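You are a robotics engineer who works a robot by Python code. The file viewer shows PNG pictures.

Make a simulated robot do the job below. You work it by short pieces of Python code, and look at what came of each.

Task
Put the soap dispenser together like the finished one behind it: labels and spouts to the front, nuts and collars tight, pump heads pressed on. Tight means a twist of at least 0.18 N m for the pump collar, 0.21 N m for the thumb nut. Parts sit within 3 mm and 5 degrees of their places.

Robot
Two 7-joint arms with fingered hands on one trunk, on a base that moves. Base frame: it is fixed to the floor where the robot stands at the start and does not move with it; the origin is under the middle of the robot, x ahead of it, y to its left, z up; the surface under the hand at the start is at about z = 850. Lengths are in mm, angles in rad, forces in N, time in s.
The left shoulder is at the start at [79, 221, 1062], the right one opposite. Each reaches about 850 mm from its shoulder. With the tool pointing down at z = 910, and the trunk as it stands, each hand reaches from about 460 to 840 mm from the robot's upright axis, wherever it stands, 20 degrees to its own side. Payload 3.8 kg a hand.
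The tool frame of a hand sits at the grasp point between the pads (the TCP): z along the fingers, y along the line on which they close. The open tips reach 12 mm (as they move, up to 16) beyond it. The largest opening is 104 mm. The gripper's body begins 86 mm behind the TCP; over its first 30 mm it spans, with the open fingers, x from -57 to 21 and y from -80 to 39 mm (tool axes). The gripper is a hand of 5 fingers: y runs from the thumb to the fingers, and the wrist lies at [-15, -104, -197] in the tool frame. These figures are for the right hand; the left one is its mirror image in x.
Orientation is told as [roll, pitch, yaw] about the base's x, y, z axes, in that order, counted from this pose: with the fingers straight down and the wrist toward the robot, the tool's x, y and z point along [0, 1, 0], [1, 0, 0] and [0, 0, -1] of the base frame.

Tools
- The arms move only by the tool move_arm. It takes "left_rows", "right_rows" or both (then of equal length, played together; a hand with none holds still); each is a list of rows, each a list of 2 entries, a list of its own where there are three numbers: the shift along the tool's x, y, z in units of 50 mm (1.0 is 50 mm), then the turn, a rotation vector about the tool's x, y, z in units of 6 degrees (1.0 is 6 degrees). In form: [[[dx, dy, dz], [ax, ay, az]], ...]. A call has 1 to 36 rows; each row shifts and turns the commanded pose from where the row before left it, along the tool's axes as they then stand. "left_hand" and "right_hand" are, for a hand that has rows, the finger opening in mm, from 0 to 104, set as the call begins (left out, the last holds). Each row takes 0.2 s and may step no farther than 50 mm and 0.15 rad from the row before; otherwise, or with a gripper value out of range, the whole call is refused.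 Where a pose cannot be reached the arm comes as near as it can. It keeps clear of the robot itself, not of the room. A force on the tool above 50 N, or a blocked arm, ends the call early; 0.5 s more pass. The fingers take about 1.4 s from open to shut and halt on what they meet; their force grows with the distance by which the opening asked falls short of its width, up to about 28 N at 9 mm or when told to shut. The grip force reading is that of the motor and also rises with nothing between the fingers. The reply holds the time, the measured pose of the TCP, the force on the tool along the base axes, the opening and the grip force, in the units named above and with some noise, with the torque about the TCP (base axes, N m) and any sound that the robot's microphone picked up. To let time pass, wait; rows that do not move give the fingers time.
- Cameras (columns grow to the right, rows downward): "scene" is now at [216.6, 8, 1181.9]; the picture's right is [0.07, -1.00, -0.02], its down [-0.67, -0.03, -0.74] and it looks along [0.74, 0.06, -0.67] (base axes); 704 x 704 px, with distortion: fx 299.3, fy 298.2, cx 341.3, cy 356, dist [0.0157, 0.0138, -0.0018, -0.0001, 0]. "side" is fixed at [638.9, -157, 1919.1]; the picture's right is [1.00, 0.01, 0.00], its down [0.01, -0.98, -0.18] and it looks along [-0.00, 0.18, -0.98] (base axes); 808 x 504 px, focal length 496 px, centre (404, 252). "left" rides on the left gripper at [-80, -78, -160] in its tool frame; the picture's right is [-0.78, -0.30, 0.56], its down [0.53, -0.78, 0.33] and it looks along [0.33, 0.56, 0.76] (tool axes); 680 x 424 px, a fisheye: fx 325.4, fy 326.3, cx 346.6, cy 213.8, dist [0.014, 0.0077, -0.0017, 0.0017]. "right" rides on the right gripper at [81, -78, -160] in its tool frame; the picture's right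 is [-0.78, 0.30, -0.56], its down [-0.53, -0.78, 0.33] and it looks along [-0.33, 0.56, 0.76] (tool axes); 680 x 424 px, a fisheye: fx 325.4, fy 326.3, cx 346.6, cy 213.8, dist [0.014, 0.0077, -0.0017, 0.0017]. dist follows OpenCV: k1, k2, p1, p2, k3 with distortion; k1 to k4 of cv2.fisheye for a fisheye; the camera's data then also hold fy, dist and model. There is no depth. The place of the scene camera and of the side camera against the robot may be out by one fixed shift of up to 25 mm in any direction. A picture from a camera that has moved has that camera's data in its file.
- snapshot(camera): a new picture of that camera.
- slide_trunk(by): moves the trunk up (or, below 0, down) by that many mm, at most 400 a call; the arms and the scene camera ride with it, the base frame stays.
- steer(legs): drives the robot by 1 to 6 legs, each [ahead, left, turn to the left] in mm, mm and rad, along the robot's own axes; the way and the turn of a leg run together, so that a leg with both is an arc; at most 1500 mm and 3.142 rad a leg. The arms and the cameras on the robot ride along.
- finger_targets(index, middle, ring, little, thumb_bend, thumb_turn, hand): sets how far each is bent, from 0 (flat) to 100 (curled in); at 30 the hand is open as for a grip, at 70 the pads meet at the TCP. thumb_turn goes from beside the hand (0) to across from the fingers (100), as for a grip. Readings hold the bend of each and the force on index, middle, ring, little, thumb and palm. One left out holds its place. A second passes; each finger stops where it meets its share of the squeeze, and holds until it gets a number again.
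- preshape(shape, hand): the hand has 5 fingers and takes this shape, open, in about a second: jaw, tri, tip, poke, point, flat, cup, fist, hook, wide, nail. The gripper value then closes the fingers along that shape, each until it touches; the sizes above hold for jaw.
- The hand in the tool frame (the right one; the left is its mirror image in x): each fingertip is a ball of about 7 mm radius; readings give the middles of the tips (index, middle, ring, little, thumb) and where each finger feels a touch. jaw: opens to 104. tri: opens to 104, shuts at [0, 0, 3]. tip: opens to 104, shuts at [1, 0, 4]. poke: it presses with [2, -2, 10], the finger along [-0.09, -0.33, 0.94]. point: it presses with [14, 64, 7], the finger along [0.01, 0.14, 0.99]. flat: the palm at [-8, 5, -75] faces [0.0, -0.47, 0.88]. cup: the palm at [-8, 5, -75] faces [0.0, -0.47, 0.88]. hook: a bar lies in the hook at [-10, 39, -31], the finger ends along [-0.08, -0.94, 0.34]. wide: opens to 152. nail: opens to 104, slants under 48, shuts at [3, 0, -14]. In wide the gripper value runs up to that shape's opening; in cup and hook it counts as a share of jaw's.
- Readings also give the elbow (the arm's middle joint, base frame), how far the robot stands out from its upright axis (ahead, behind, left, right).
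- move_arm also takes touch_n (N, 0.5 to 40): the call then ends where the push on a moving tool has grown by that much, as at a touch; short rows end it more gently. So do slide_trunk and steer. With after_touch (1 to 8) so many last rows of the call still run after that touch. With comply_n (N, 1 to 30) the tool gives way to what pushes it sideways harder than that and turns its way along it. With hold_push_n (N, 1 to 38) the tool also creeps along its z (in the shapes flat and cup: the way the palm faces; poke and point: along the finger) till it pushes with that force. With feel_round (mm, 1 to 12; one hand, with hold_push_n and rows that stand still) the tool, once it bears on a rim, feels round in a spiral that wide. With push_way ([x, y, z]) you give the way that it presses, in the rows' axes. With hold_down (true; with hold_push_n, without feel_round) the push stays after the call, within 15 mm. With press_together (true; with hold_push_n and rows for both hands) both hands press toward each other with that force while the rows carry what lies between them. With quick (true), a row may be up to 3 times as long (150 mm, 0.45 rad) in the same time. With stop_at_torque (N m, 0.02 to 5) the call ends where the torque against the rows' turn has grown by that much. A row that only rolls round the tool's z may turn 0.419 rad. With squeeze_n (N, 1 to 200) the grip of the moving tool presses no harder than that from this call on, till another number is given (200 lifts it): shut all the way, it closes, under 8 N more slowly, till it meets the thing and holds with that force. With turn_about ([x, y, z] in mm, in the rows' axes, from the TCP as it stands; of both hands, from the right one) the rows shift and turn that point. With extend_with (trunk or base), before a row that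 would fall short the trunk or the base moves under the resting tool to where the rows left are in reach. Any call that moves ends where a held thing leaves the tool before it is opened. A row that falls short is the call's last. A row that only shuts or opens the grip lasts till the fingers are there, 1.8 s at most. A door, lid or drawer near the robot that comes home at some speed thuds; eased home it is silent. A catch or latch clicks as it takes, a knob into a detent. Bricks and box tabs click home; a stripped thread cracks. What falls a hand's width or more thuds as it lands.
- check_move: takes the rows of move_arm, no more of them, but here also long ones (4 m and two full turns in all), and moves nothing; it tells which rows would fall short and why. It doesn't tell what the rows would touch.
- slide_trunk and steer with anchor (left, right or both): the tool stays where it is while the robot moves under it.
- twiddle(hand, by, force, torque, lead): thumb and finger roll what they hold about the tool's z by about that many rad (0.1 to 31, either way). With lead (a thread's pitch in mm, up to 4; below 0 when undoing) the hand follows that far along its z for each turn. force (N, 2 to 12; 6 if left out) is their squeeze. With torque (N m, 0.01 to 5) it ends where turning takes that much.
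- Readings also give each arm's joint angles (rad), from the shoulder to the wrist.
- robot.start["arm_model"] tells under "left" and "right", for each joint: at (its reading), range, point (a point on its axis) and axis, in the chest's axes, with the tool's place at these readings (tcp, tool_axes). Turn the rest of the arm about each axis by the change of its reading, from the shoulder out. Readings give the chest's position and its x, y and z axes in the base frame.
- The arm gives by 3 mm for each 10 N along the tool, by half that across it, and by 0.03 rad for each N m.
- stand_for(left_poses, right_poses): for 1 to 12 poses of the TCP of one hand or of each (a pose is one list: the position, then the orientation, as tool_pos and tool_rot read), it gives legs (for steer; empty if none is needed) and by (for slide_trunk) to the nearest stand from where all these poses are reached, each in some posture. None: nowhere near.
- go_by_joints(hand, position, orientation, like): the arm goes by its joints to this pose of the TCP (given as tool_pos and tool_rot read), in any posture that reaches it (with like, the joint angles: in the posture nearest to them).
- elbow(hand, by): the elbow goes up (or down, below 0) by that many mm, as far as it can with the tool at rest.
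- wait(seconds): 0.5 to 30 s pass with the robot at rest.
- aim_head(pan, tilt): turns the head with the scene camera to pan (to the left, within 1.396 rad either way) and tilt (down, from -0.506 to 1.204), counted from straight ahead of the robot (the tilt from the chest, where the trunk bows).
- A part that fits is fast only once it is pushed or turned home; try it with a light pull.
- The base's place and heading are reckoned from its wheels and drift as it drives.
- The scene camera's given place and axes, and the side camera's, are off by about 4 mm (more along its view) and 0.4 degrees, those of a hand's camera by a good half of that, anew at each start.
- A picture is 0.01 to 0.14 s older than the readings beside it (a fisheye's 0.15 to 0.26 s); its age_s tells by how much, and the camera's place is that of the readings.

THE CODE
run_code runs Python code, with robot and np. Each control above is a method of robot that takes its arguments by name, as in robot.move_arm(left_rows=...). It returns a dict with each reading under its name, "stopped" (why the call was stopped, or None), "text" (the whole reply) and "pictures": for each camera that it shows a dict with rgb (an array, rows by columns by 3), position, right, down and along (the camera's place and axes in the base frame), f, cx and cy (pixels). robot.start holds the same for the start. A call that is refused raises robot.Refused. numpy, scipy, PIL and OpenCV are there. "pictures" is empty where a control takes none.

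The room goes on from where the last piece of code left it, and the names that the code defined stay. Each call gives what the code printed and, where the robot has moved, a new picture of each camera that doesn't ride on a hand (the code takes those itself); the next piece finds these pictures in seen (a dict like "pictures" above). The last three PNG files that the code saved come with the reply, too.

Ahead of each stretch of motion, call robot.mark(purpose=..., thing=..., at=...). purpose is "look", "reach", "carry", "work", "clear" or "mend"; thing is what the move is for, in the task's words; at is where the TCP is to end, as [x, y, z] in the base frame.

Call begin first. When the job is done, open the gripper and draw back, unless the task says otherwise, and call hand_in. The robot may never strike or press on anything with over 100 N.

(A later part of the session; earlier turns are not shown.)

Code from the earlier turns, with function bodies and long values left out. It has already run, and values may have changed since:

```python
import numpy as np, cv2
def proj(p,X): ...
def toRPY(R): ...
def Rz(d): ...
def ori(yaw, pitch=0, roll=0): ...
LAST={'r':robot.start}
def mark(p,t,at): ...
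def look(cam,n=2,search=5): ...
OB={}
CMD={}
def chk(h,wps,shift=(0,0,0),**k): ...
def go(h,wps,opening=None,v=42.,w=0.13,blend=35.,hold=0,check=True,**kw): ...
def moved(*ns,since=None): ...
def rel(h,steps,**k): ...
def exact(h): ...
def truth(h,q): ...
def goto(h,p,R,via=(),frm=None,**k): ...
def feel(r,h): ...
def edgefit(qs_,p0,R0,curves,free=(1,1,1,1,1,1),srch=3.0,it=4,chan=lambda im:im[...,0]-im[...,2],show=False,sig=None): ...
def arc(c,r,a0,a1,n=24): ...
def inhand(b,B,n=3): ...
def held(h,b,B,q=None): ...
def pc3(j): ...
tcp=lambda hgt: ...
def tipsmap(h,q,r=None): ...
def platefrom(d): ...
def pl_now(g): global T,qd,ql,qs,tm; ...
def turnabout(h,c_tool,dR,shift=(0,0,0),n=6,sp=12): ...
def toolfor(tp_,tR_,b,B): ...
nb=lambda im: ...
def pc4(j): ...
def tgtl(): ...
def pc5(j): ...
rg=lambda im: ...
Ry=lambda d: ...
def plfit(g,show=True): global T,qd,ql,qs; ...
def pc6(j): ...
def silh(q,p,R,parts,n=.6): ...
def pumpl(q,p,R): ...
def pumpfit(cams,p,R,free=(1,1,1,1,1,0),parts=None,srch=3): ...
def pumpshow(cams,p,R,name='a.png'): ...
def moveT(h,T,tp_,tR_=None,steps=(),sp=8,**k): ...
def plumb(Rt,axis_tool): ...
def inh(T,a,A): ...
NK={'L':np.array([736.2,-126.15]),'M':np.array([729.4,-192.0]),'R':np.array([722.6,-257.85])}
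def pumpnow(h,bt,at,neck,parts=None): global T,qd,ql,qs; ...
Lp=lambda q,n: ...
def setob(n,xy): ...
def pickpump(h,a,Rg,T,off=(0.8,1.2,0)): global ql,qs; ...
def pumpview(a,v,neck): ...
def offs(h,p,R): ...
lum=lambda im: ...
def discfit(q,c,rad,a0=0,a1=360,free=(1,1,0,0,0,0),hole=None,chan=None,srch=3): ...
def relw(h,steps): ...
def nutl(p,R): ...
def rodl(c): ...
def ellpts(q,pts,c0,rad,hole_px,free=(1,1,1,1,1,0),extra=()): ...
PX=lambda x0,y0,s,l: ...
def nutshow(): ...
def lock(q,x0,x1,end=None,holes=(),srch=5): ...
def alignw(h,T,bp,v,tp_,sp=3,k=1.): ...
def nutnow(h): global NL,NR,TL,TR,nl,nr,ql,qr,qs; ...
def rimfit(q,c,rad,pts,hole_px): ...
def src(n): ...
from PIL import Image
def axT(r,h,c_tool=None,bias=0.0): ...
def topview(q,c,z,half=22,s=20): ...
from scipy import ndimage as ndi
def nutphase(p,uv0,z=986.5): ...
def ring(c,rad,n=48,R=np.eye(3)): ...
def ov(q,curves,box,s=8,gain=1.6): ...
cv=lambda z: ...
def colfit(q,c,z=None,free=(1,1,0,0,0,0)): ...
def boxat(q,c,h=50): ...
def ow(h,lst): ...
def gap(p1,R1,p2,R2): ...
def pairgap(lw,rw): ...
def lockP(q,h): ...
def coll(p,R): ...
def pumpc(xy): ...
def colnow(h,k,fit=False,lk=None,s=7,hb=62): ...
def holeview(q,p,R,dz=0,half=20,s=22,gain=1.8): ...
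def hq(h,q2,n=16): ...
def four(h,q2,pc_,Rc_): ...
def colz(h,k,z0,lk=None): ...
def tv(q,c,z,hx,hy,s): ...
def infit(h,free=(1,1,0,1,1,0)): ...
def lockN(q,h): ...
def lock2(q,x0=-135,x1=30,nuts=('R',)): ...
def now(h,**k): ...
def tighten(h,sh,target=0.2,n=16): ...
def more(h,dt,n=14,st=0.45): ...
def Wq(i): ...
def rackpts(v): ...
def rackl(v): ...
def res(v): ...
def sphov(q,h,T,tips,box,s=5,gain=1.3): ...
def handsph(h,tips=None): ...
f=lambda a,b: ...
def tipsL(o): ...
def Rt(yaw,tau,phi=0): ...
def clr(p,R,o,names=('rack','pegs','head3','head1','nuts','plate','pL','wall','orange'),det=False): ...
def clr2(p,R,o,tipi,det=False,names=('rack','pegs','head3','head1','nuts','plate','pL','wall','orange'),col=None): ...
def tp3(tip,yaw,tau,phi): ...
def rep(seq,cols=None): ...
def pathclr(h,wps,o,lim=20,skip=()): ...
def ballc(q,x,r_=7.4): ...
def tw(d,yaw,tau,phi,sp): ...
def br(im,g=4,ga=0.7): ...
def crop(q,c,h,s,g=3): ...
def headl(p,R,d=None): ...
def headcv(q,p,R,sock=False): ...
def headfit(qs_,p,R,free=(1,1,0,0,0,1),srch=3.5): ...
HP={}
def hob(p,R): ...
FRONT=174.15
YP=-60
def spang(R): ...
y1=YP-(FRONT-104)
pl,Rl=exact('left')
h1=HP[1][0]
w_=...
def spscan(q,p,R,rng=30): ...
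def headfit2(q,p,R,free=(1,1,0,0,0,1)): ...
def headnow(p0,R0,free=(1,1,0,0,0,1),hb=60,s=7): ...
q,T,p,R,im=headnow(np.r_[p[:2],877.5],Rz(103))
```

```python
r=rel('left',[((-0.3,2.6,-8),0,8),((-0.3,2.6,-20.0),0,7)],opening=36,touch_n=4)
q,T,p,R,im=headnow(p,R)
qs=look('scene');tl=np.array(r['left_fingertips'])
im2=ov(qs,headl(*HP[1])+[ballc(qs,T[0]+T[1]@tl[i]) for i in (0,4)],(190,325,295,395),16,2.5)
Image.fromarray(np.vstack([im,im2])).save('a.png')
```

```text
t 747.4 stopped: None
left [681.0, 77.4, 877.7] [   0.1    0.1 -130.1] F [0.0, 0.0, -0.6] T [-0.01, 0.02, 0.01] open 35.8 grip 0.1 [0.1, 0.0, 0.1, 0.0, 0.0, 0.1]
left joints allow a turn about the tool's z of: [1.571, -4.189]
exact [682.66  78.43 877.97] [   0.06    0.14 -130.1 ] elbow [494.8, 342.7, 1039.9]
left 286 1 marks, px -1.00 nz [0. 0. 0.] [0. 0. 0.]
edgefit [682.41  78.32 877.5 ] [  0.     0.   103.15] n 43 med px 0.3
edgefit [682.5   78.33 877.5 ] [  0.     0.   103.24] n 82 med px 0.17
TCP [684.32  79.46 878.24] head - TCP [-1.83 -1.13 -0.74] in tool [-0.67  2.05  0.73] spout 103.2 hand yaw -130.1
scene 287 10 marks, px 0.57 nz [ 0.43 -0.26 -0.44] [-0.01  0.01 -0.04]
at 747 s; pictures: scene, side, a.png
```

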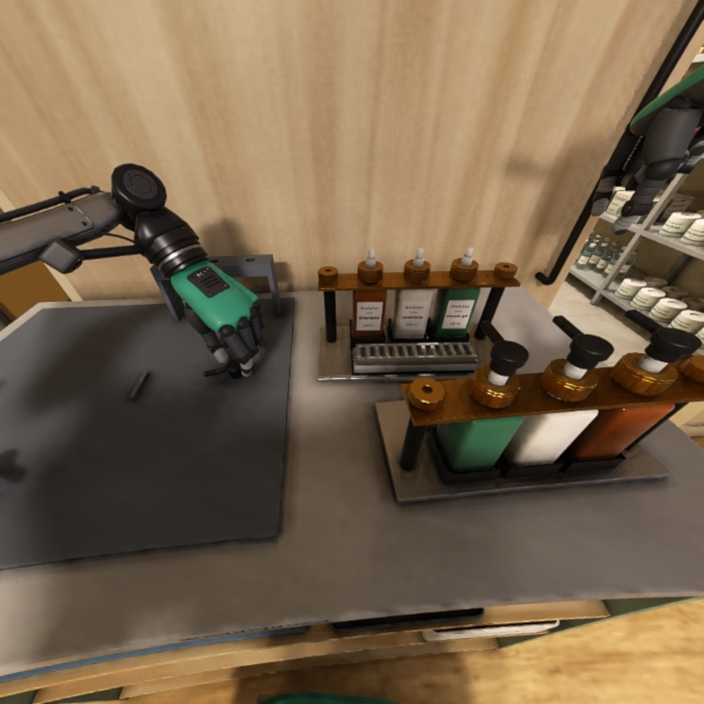

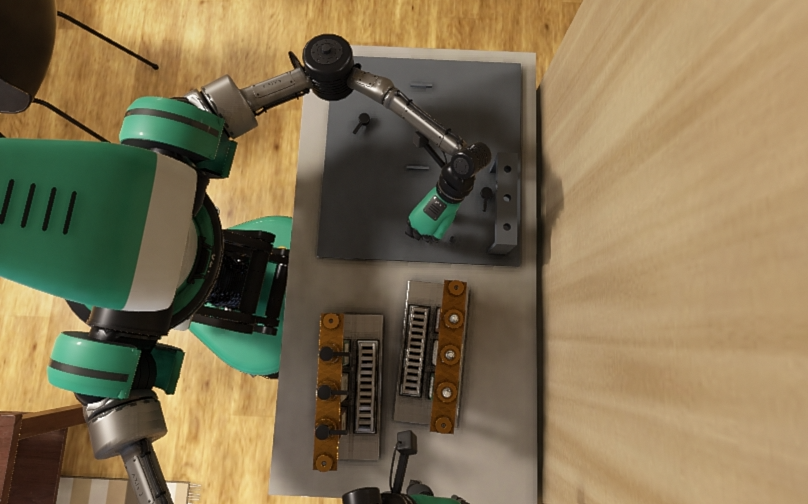

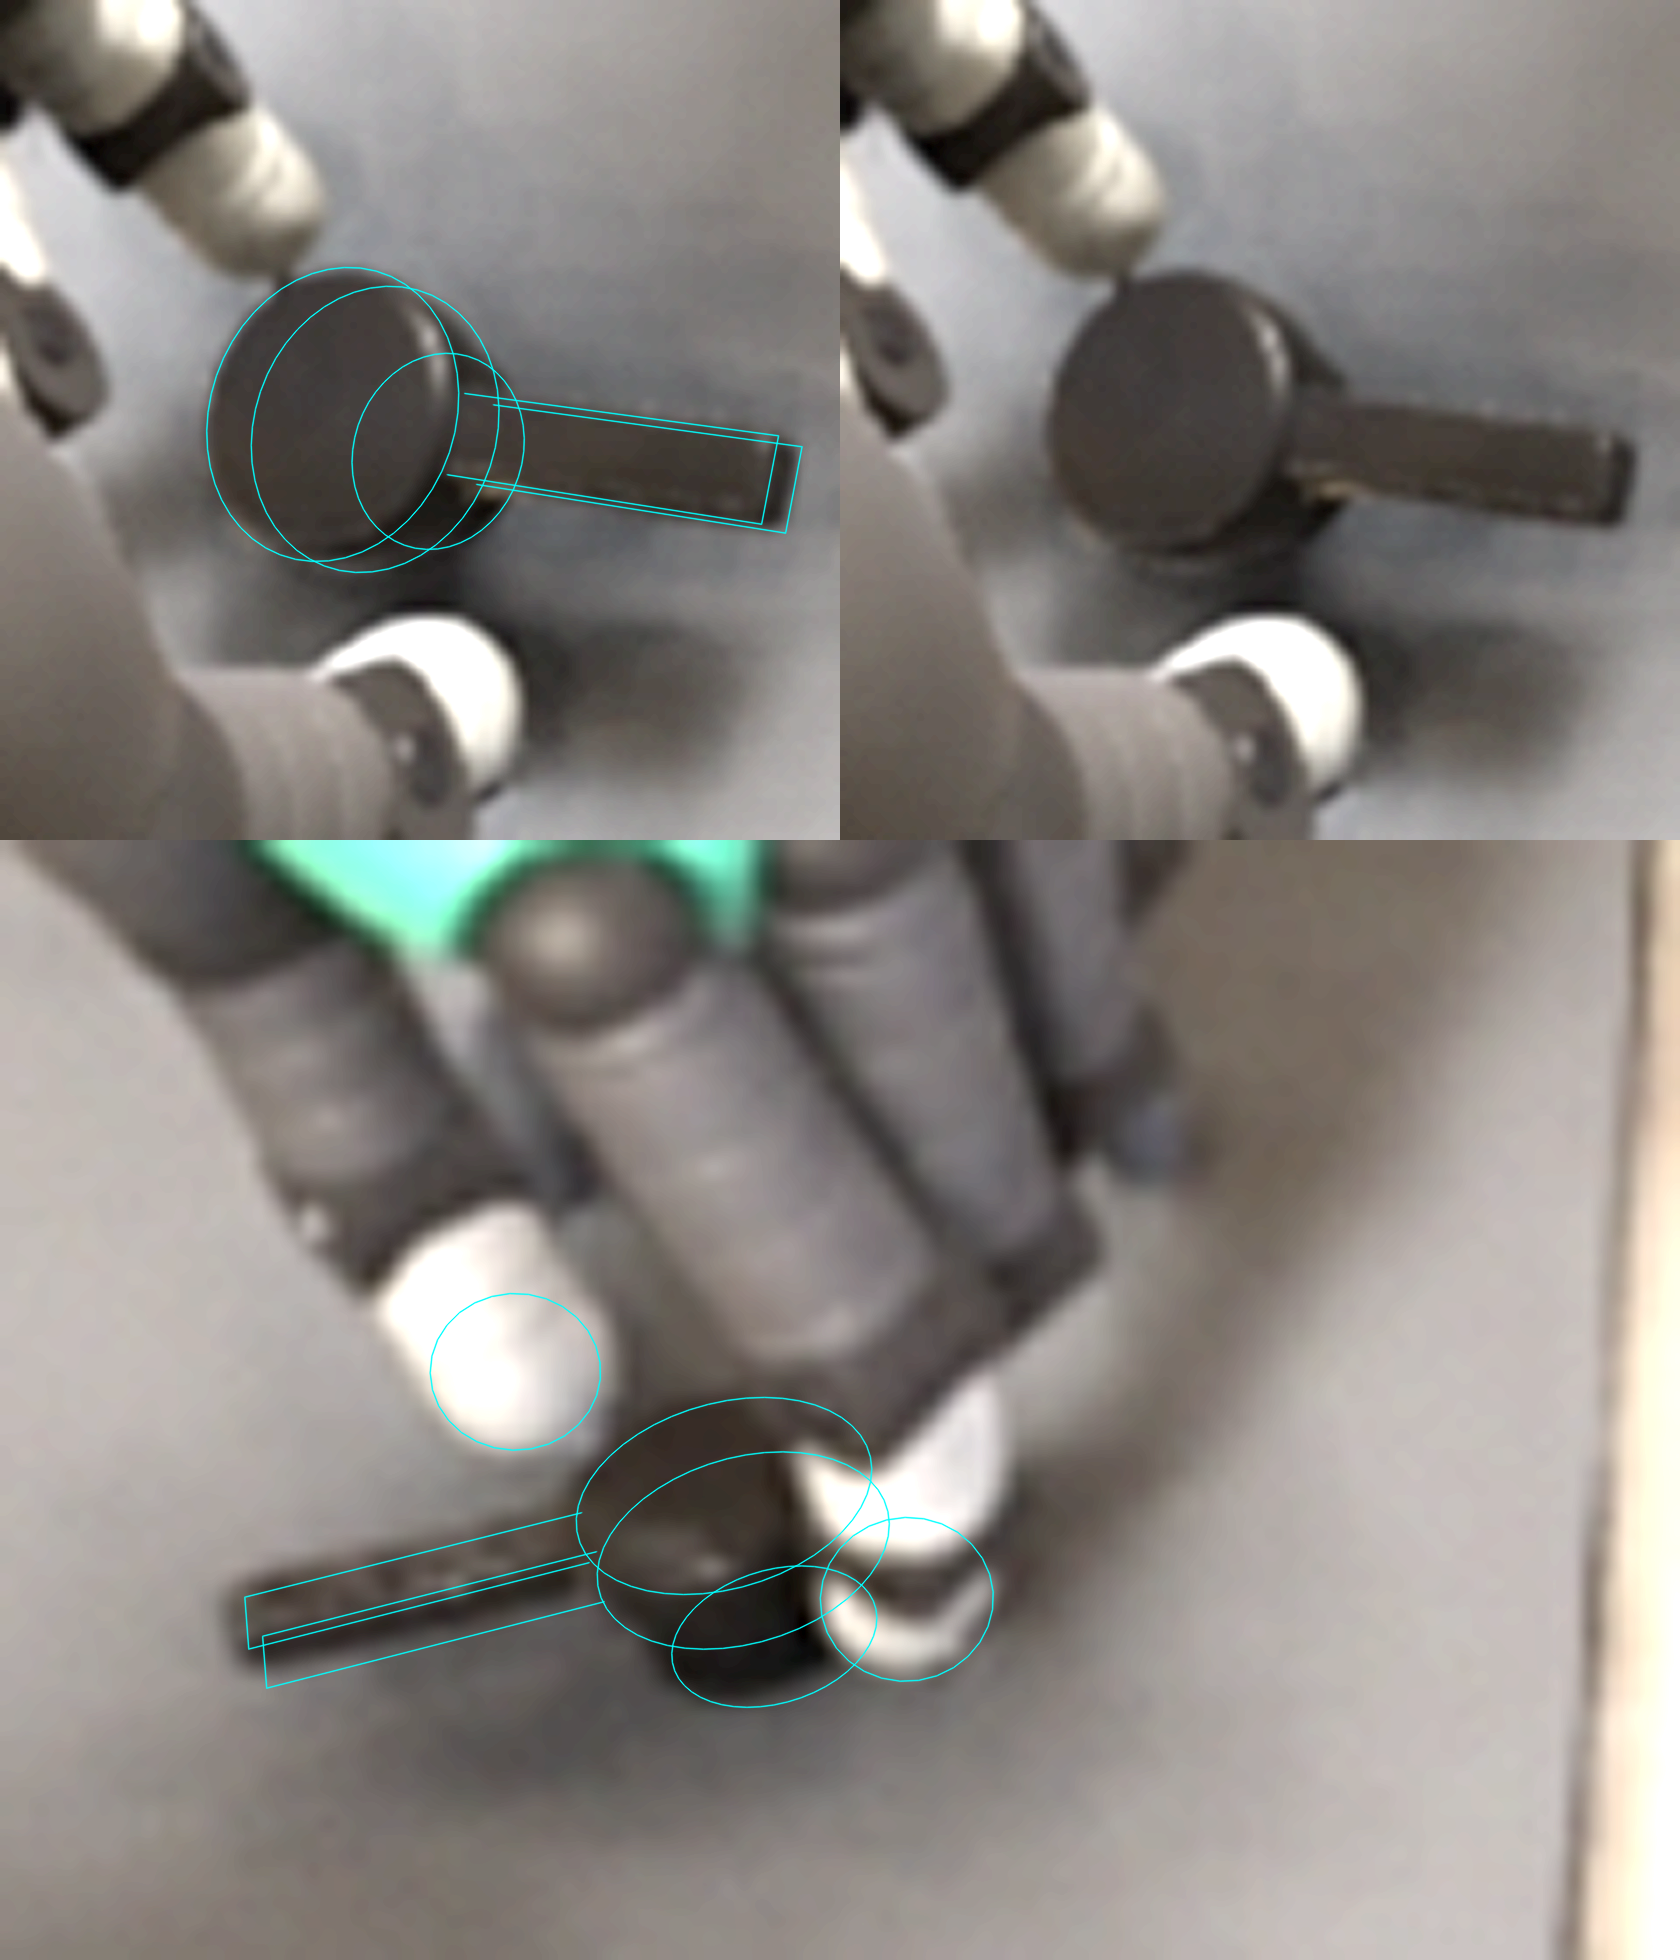

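```python
r=rel('left',[((-0.8,-0.5,0),0,2)],opening=0,squeeze_n=6,hold=2);feel(r,'left')
q,T,p,R,im=headnow(p,R);Image.fromarray(im).save('a.png')
HIN=(T[1].T@(p-T[0]),T[1].T@R)
```

```text
t 749.3 stopped: None
left [680.2, 78.4, 877.6] [   0.1    0.1 -130.1] F [0.3, -0.5, -0.1] T [0.03, -0.02, 0.01] open 22.3 grip 6.3 [5.1, 0.0, 0.0, 0.0, 5.1, 0.1]
left joints allow a turn about the tool's z of: [1.571, -4.189]
exact [682.1   78.96 877.41] [   0.03    0.08 -130.04] elbow [495.2, 342.5, 1044.8]
[0.3, 16.1, 3.5] [8.8, -3.3, -56.9] [-0.4, -19.8, 2.7] ['left_touch: [[0.4, 12.5, 3.7], -, -, -, [-0.3, -13.2, 3.3]]']
left 288 2 marks, px 1.29 nz [-0.56  0.35 -0.26] [ 0.   -0.01 -0.06]
edgefit [683.42  81.12 877.5 ] [  0.     0.   103.24] n 35 med px 0.19
edgefit [683.35  81.13 877.5 ] [  0.     0.   105.14] n 75 med px 0.14
TCP [683.34  79.87 876.96] head - TCP [0.01 1.26 0.54] in tool [-0.8  -0.97 -0.54] spout 105.1 hand yaw -130.1
at 749 s; pictures: scene, side, a.png
```

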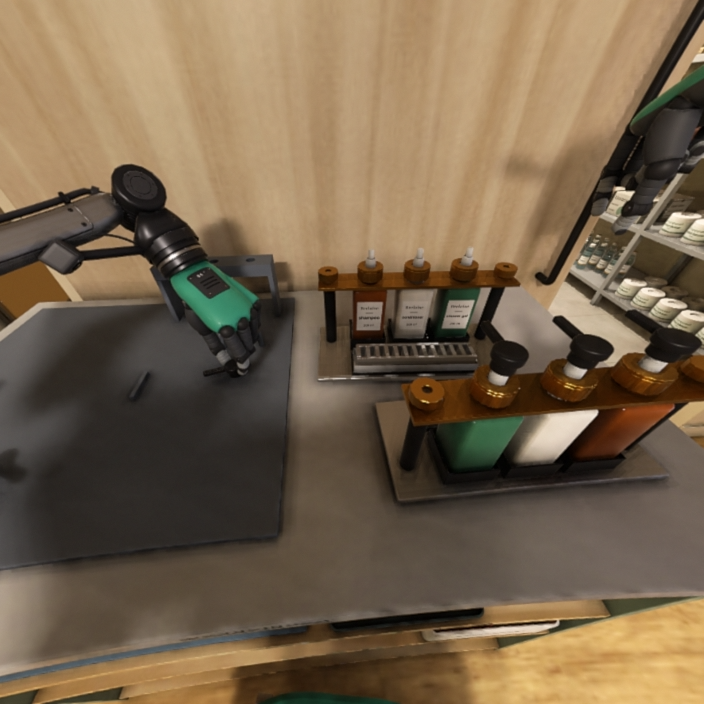

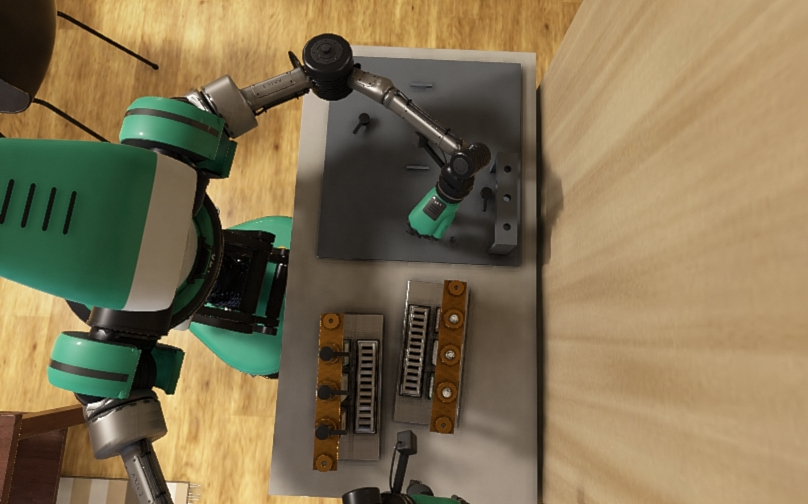

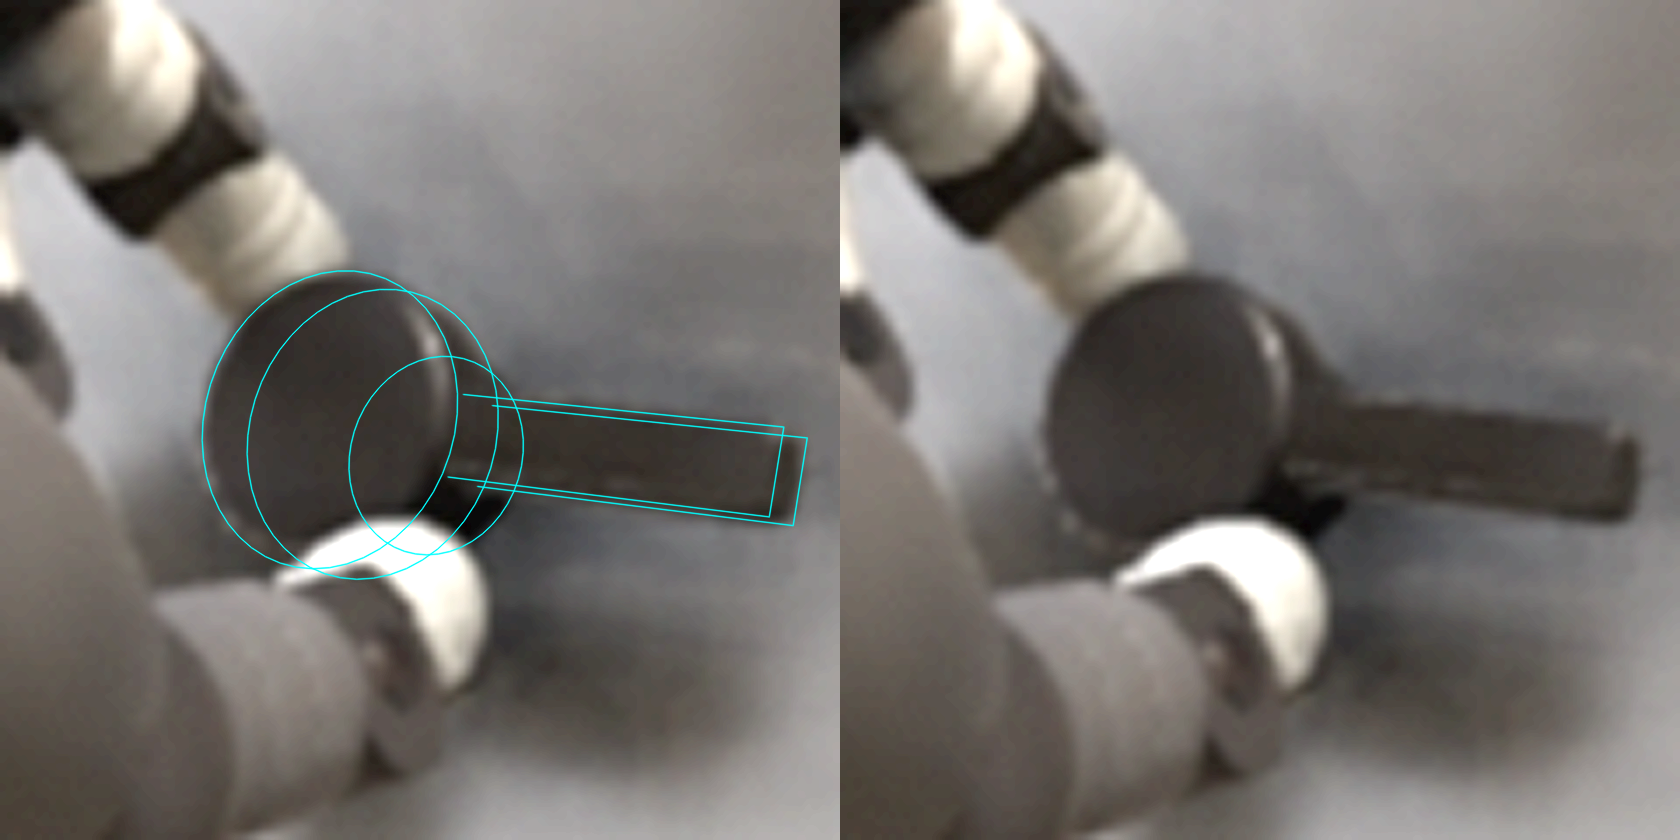

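```python
moved('head1');OB.pop('head1',None)
def headpose(k,z,yaw=None):
    Rh=Rz(FRONT if yaw is None else yaw);Rt_=Rh@HIN[1].T;return np.r_[NK[k],z]-Rt_@HIN[0],Rt_
pe,Re=exact('left');tp_,tR_=headpose('R',1044);print(tp_,np.degrees(toRPY(tR_)))
via=[(pe+[0,0,15],Re,10),(pe+[5,-8,110],ori(-120)),(np.array([705,-60,1062.]),ori(-85)),(np.array([718,-220,1060.]),tR_)]
pathclr('left',via+[(tp_,tR_,18)],24,lim=22);print(chk('left',via+[(tp_,tR_,18)]),gap(tp_,tR_,*exact('right')))
mark('carry','pump head',[*NK['R'],1025])
r=goto('left',tp_,tR_,via=via,sp=18)
ql=look('left');qr=look('right')
Image.fromarray(np.vstack([ql['rgb'],qr['rgb']])).resize((1360,1696),Image.LANCZOS).save('h.png')
```

```text
[ 723.77 -258.31 1043.46] [  0.01   0.06 -61.07]
15 [ 723. -254. 1045.] {'pR': (20.2, 26)}
16 [ 724. -258. 1043.] {'pR': (19.2, 41)}
every row is in reach |  38
t 753.2 stopped: None
left [721.2, -257.9, 1044.7] [ -0.1  -0.2 -61.2] F [0.1, -0.3, 0.5] T [-0.02, 0.0, 0.0] open 22.3 grip 6.2 [5.1, 0.1, 0.1, 0.0, 5.0, 0.1]
left joints allow a turn about the tool's z of: [0.175, -1.047]
exact [ 721.43 -257.69 1044.39] [ -0.1   -0.16 -61.29] elbow [496.8, 99.7, 1151.4]
left 289 3 marks, px 0.34 nz [-1.02 -0.81 -0.45] [-0.03  0.05 -0.02]
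right 290 4 marks, px 1.70 nz [0.57 0.79 0.62] [ 0.03 -0.04  0.02]
at 753 s; pictures: scene, side, h.png
```

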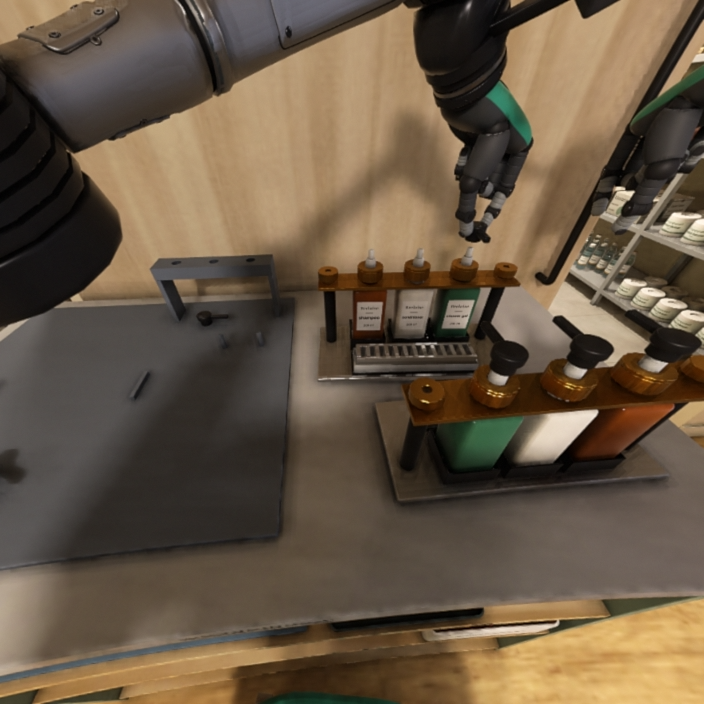

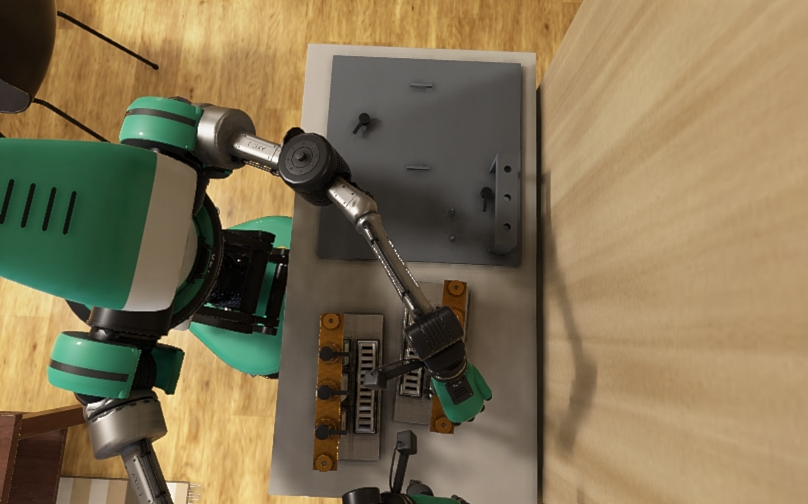

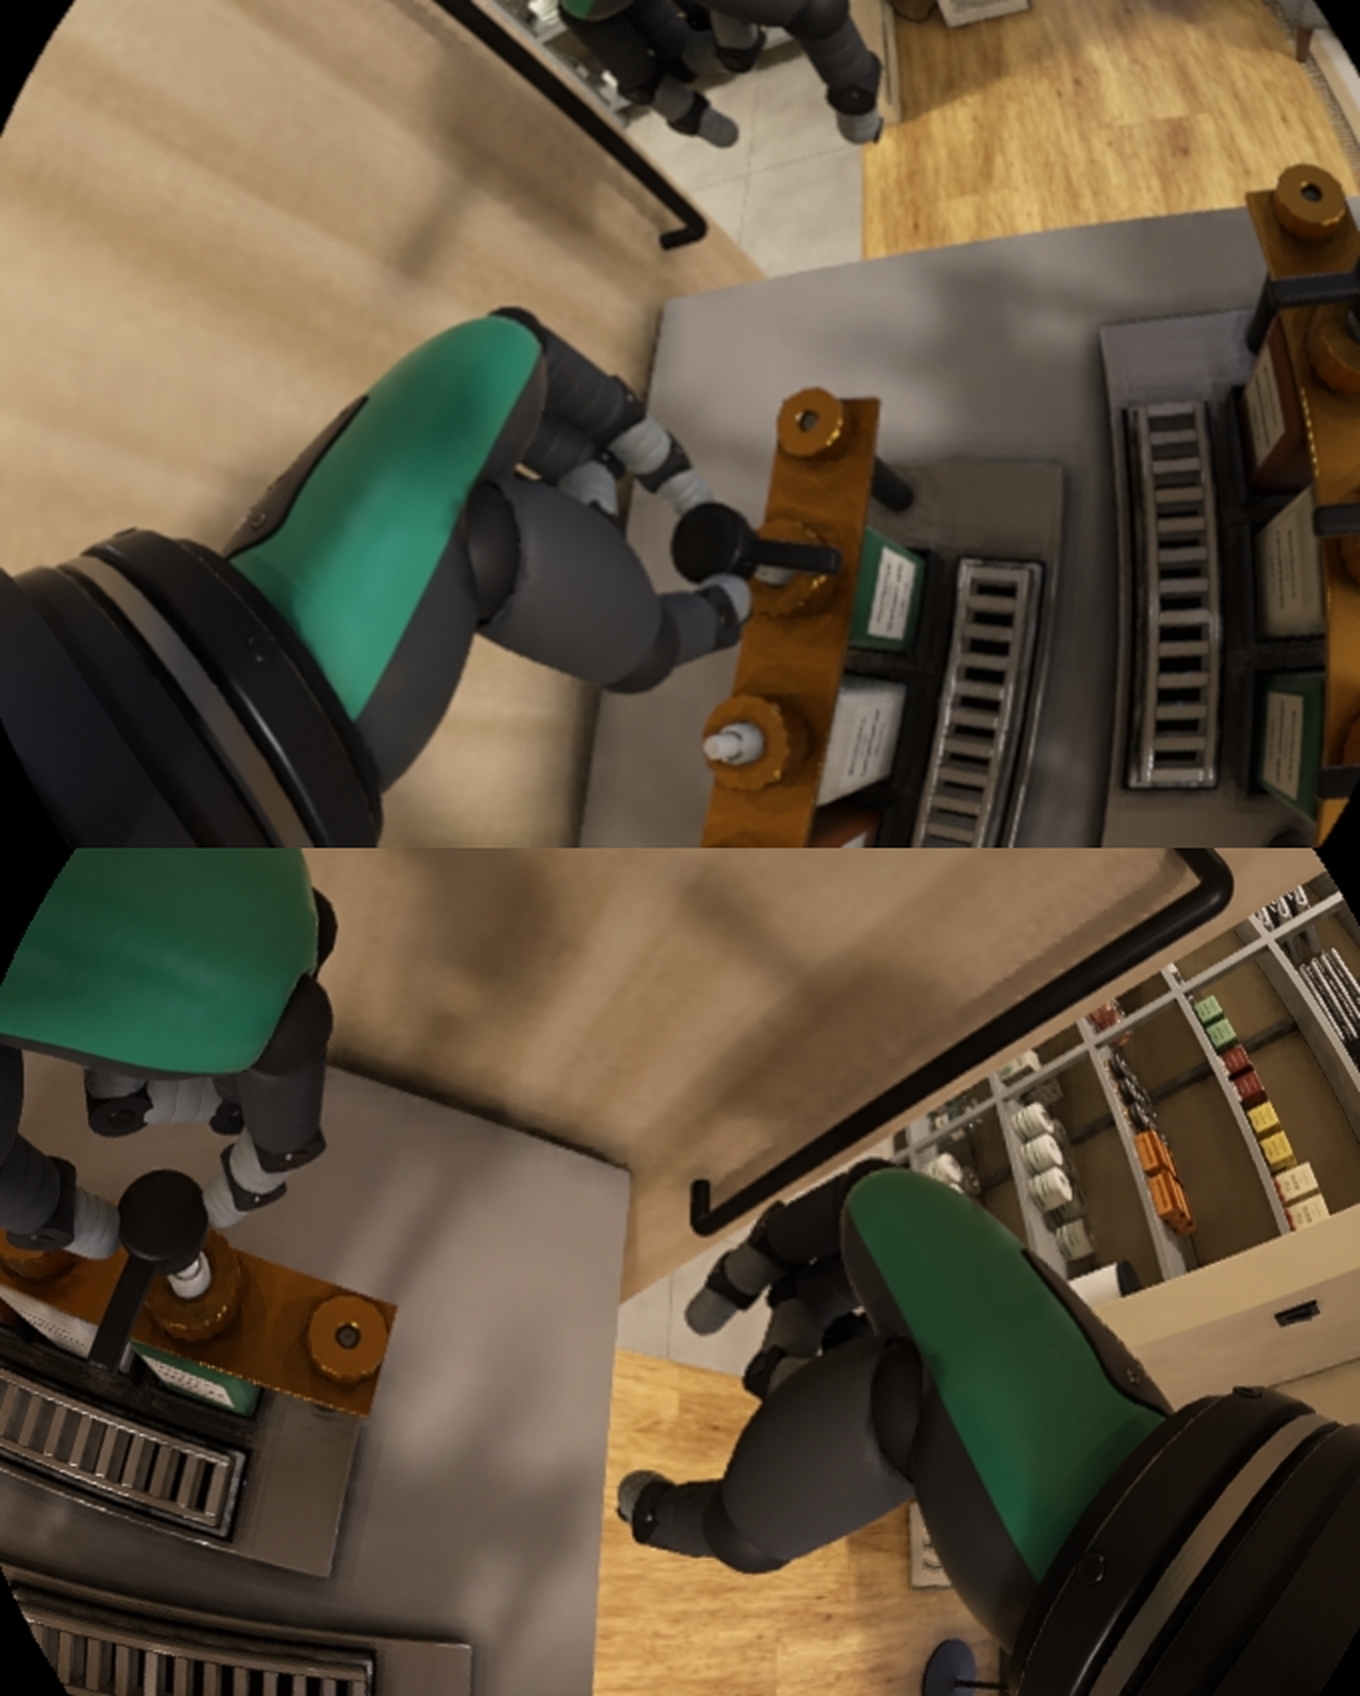

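```python
def both(k,lkL=(-135,-20,('R',)),lkR=(-135,-85,('R',))):
    ql=look('left');T=truth('left',ql);qr=look('right');qs=look('scene')
    ql2,sh=lock2(hq('left',ql,8),*lkL);T=(T[0]+sh,T[1]);qr2,sh2=lock2(hq('right',qr,8),*lkR)
    return ql2,qr2,qs,T
ql2,qr2,qs,T=both('R',(-135,-15,('R',)),(-138,-90,('R',)))
ph,Rh=T[0]+T[1]@HIN[0],T[1]@HIN[1];print('by hand',ph-np.r_[NK['R'],0],spang(Rh))
def showhead(ph,Rh,k,qs_,hb=52,s=8):
    ims=[]
    for q in qs_:
        cv=headl(ph,Rh)+pumpc(NK[k])[1:]+[ring((*NK[k],993.7),17.8)]
        sc=q.get('model')!='fisheye';h_=hb//2 if sc else hb
        b=boxat(q,np.r_[NK[k],(ph[2]+1000)/2]+[-8,0,0],h_);im=ov(q,cv,b,s*2 if sc else s,1.3 if sc else 2.6);t=np.zeros((2*hb*s,2*hb*s,3),np.uint8);t[:im.shape[0],:im.shape[1]]=im;ims.append(t)
    while len(ims)<4: ims.append(0*ims[0])
    Image.fromarray(np.vstack([np.hstack(ims[:2]),np.hstack(ims[2:4])])).save('a.png')
showhead(ph,Rh,'R',[ql2,qr2,qs])
```

```text
left 291 3 marks, px 0.36 nz [-1.01 -0.8  -0.46] [-0.02  0.05 -0.02]
right 292 4 marks, px 1.69 nz [0.56 0.79 0.62] [ 0.03 -0.03  0.02]
scene 293 11 marks, px 0.34 nz [0.25 0.31 0.41] [ 0.    0.06 -0.06]
edgefit [ 728.83 -193.36  972.  ] [ 0.    0.   84.15] n 103 med px 0.25
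edgefit [ 728.31 -191.37  972.  ] [ 0.    0.   84.15] n 96 med px 0.18
by hand [  -2.81    0.99 1044.09] 173.86818113882208
at 753 s; pictures: a.png
```

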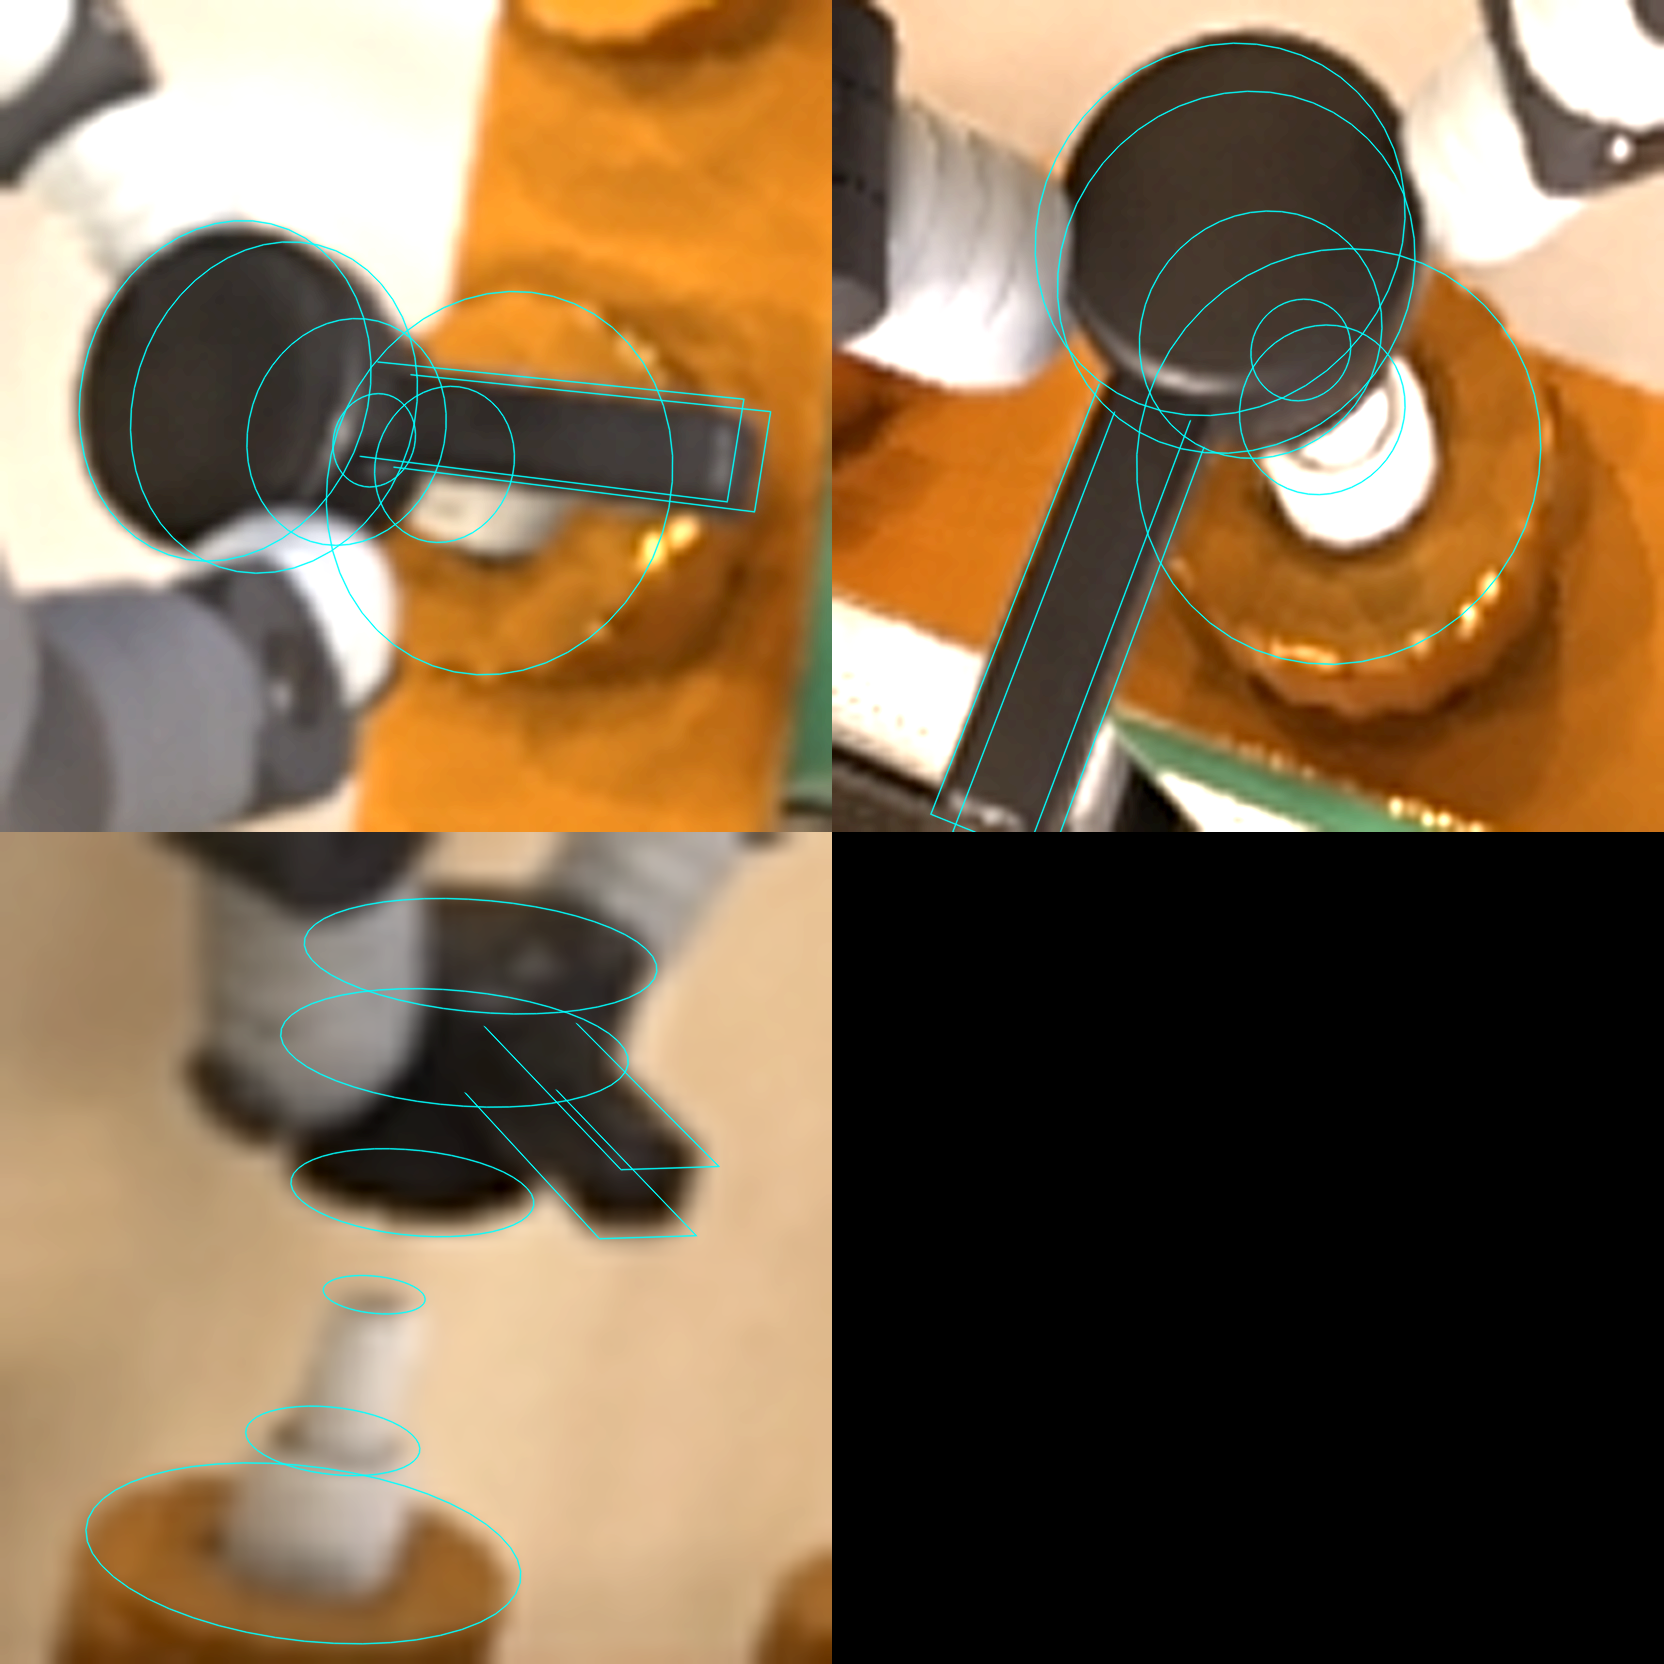

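```python
dark=lambda im:60*np.log(im.mean(2)+8)
def occl(q,T,pts,tl):
    """drop curve points hidden by, or next to, the left fingertips"""
    uv=proj(q,pts);keep=np.ones(len(pts),bool)
    S,rr=handsph('left',tl)
    for s,r_ in zip(S,rr):
        if s[2]<-25: continue
        x=T[0]+T[1]@s;u=proj(q,x)[0];rad=(r_+1.5)*q['f']/np.linalg.norm(x-q['position'])
        keep&=np.hypot(*(uv-u).T)>rad
    return keep
def jointhead(cams,T,p,R,free=(1,1,1,0,0,1)):
    tl=np.array(LAST['r']['left_fingertips']);cv=[]
    for q in cams:
        o=[]
        for c in headcv(q,p,R):
            k=occl(q,T,c@R.T+p,tl);idx=np.where(k)[0]
            for g in np.split(idx,np.where(np.diff(idx)>1)[0]+1):
                if len(g)>3: o.append(c[g])
        cv.append(o)
    return edgefit(cams,p,R,lambda j:cv[j],free=free,chan=dark,srch=3,it=6)
def jointcollar(cams,k,z=993.5,free=(1,1,1,0,0,0)):
    def cv(j):
        d=cams[j]['position']-np.r_[NK[k],z];az=np.degrees(np.arctan2(d[1],d[0]))
        return [arc((0,0,-16.5),17.7,az-70,az+70,50),arc((0,0,0),7.1,az-85,az+85,24),arc((0,0,0),17.6,az+95,az+125,10),arc((0,0,0),17.6,az-125,az-95,10)]
    return edgefit(cams,np.r_[NK[k],z],np.eye(3),cv,free=free,chan=lambda im:im.mean(2),srch=2.5,it=5)[0]
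p1,R1=jointhead([ql2,qr2],T,ph,Rh);p2,R2=jointhead([ql2,qr2],T,p1,R1,free=(1,1,1,1,1,1))
print('head',p1-np.r_[NK['R'],0],spang(R1),'| with tilt',p2-np.r_[NK['R'],0],spang(R2),np.degrees(R2[:2,2]))
for cams in ([ql2],[qr2]): print(jointcollar(cams,'R',free=(1,1,0,0,0,0))-np.r_[NK['R'],0])
print(jointcollar([ql2,qr2],'R')-np.r_[NK['R'],0])
showhead(p1,R1,'R',[ql2,qr2,qs])
```

```text
edgefit [ 721.63 -257.19 1042.38] [  0.25   0.   172.97] n 139 med px 0.23
edgefit [ 722.21 -256.78 1041.65] [  2.    -1.65 173.72] n 131 med px 0.19
head [  -0.97    0.66 1042.38] 172.97319867848373 | with tilt [  -0.39    1.07 1041.65] 173.71650524302035 [1.86 1.81]
edgefit [ 723.1  -258.37  993.5 ] [0. 0. 0.] n 27 med px 0.34
[  0.5   -0.52 993.5 ]
edgefit [ 722.75 -259.13  993.5 ] [0. 0. 0.] n 63 med px 0.28
[  0.15  -1.28 993.5 ]
edgefit [ 723.46 -258.65  990.94] [0. 0. 0.] n 88 med px 0.29
[  0.86  -0.8  990.94]
at 753 s; pictures: a.png
```

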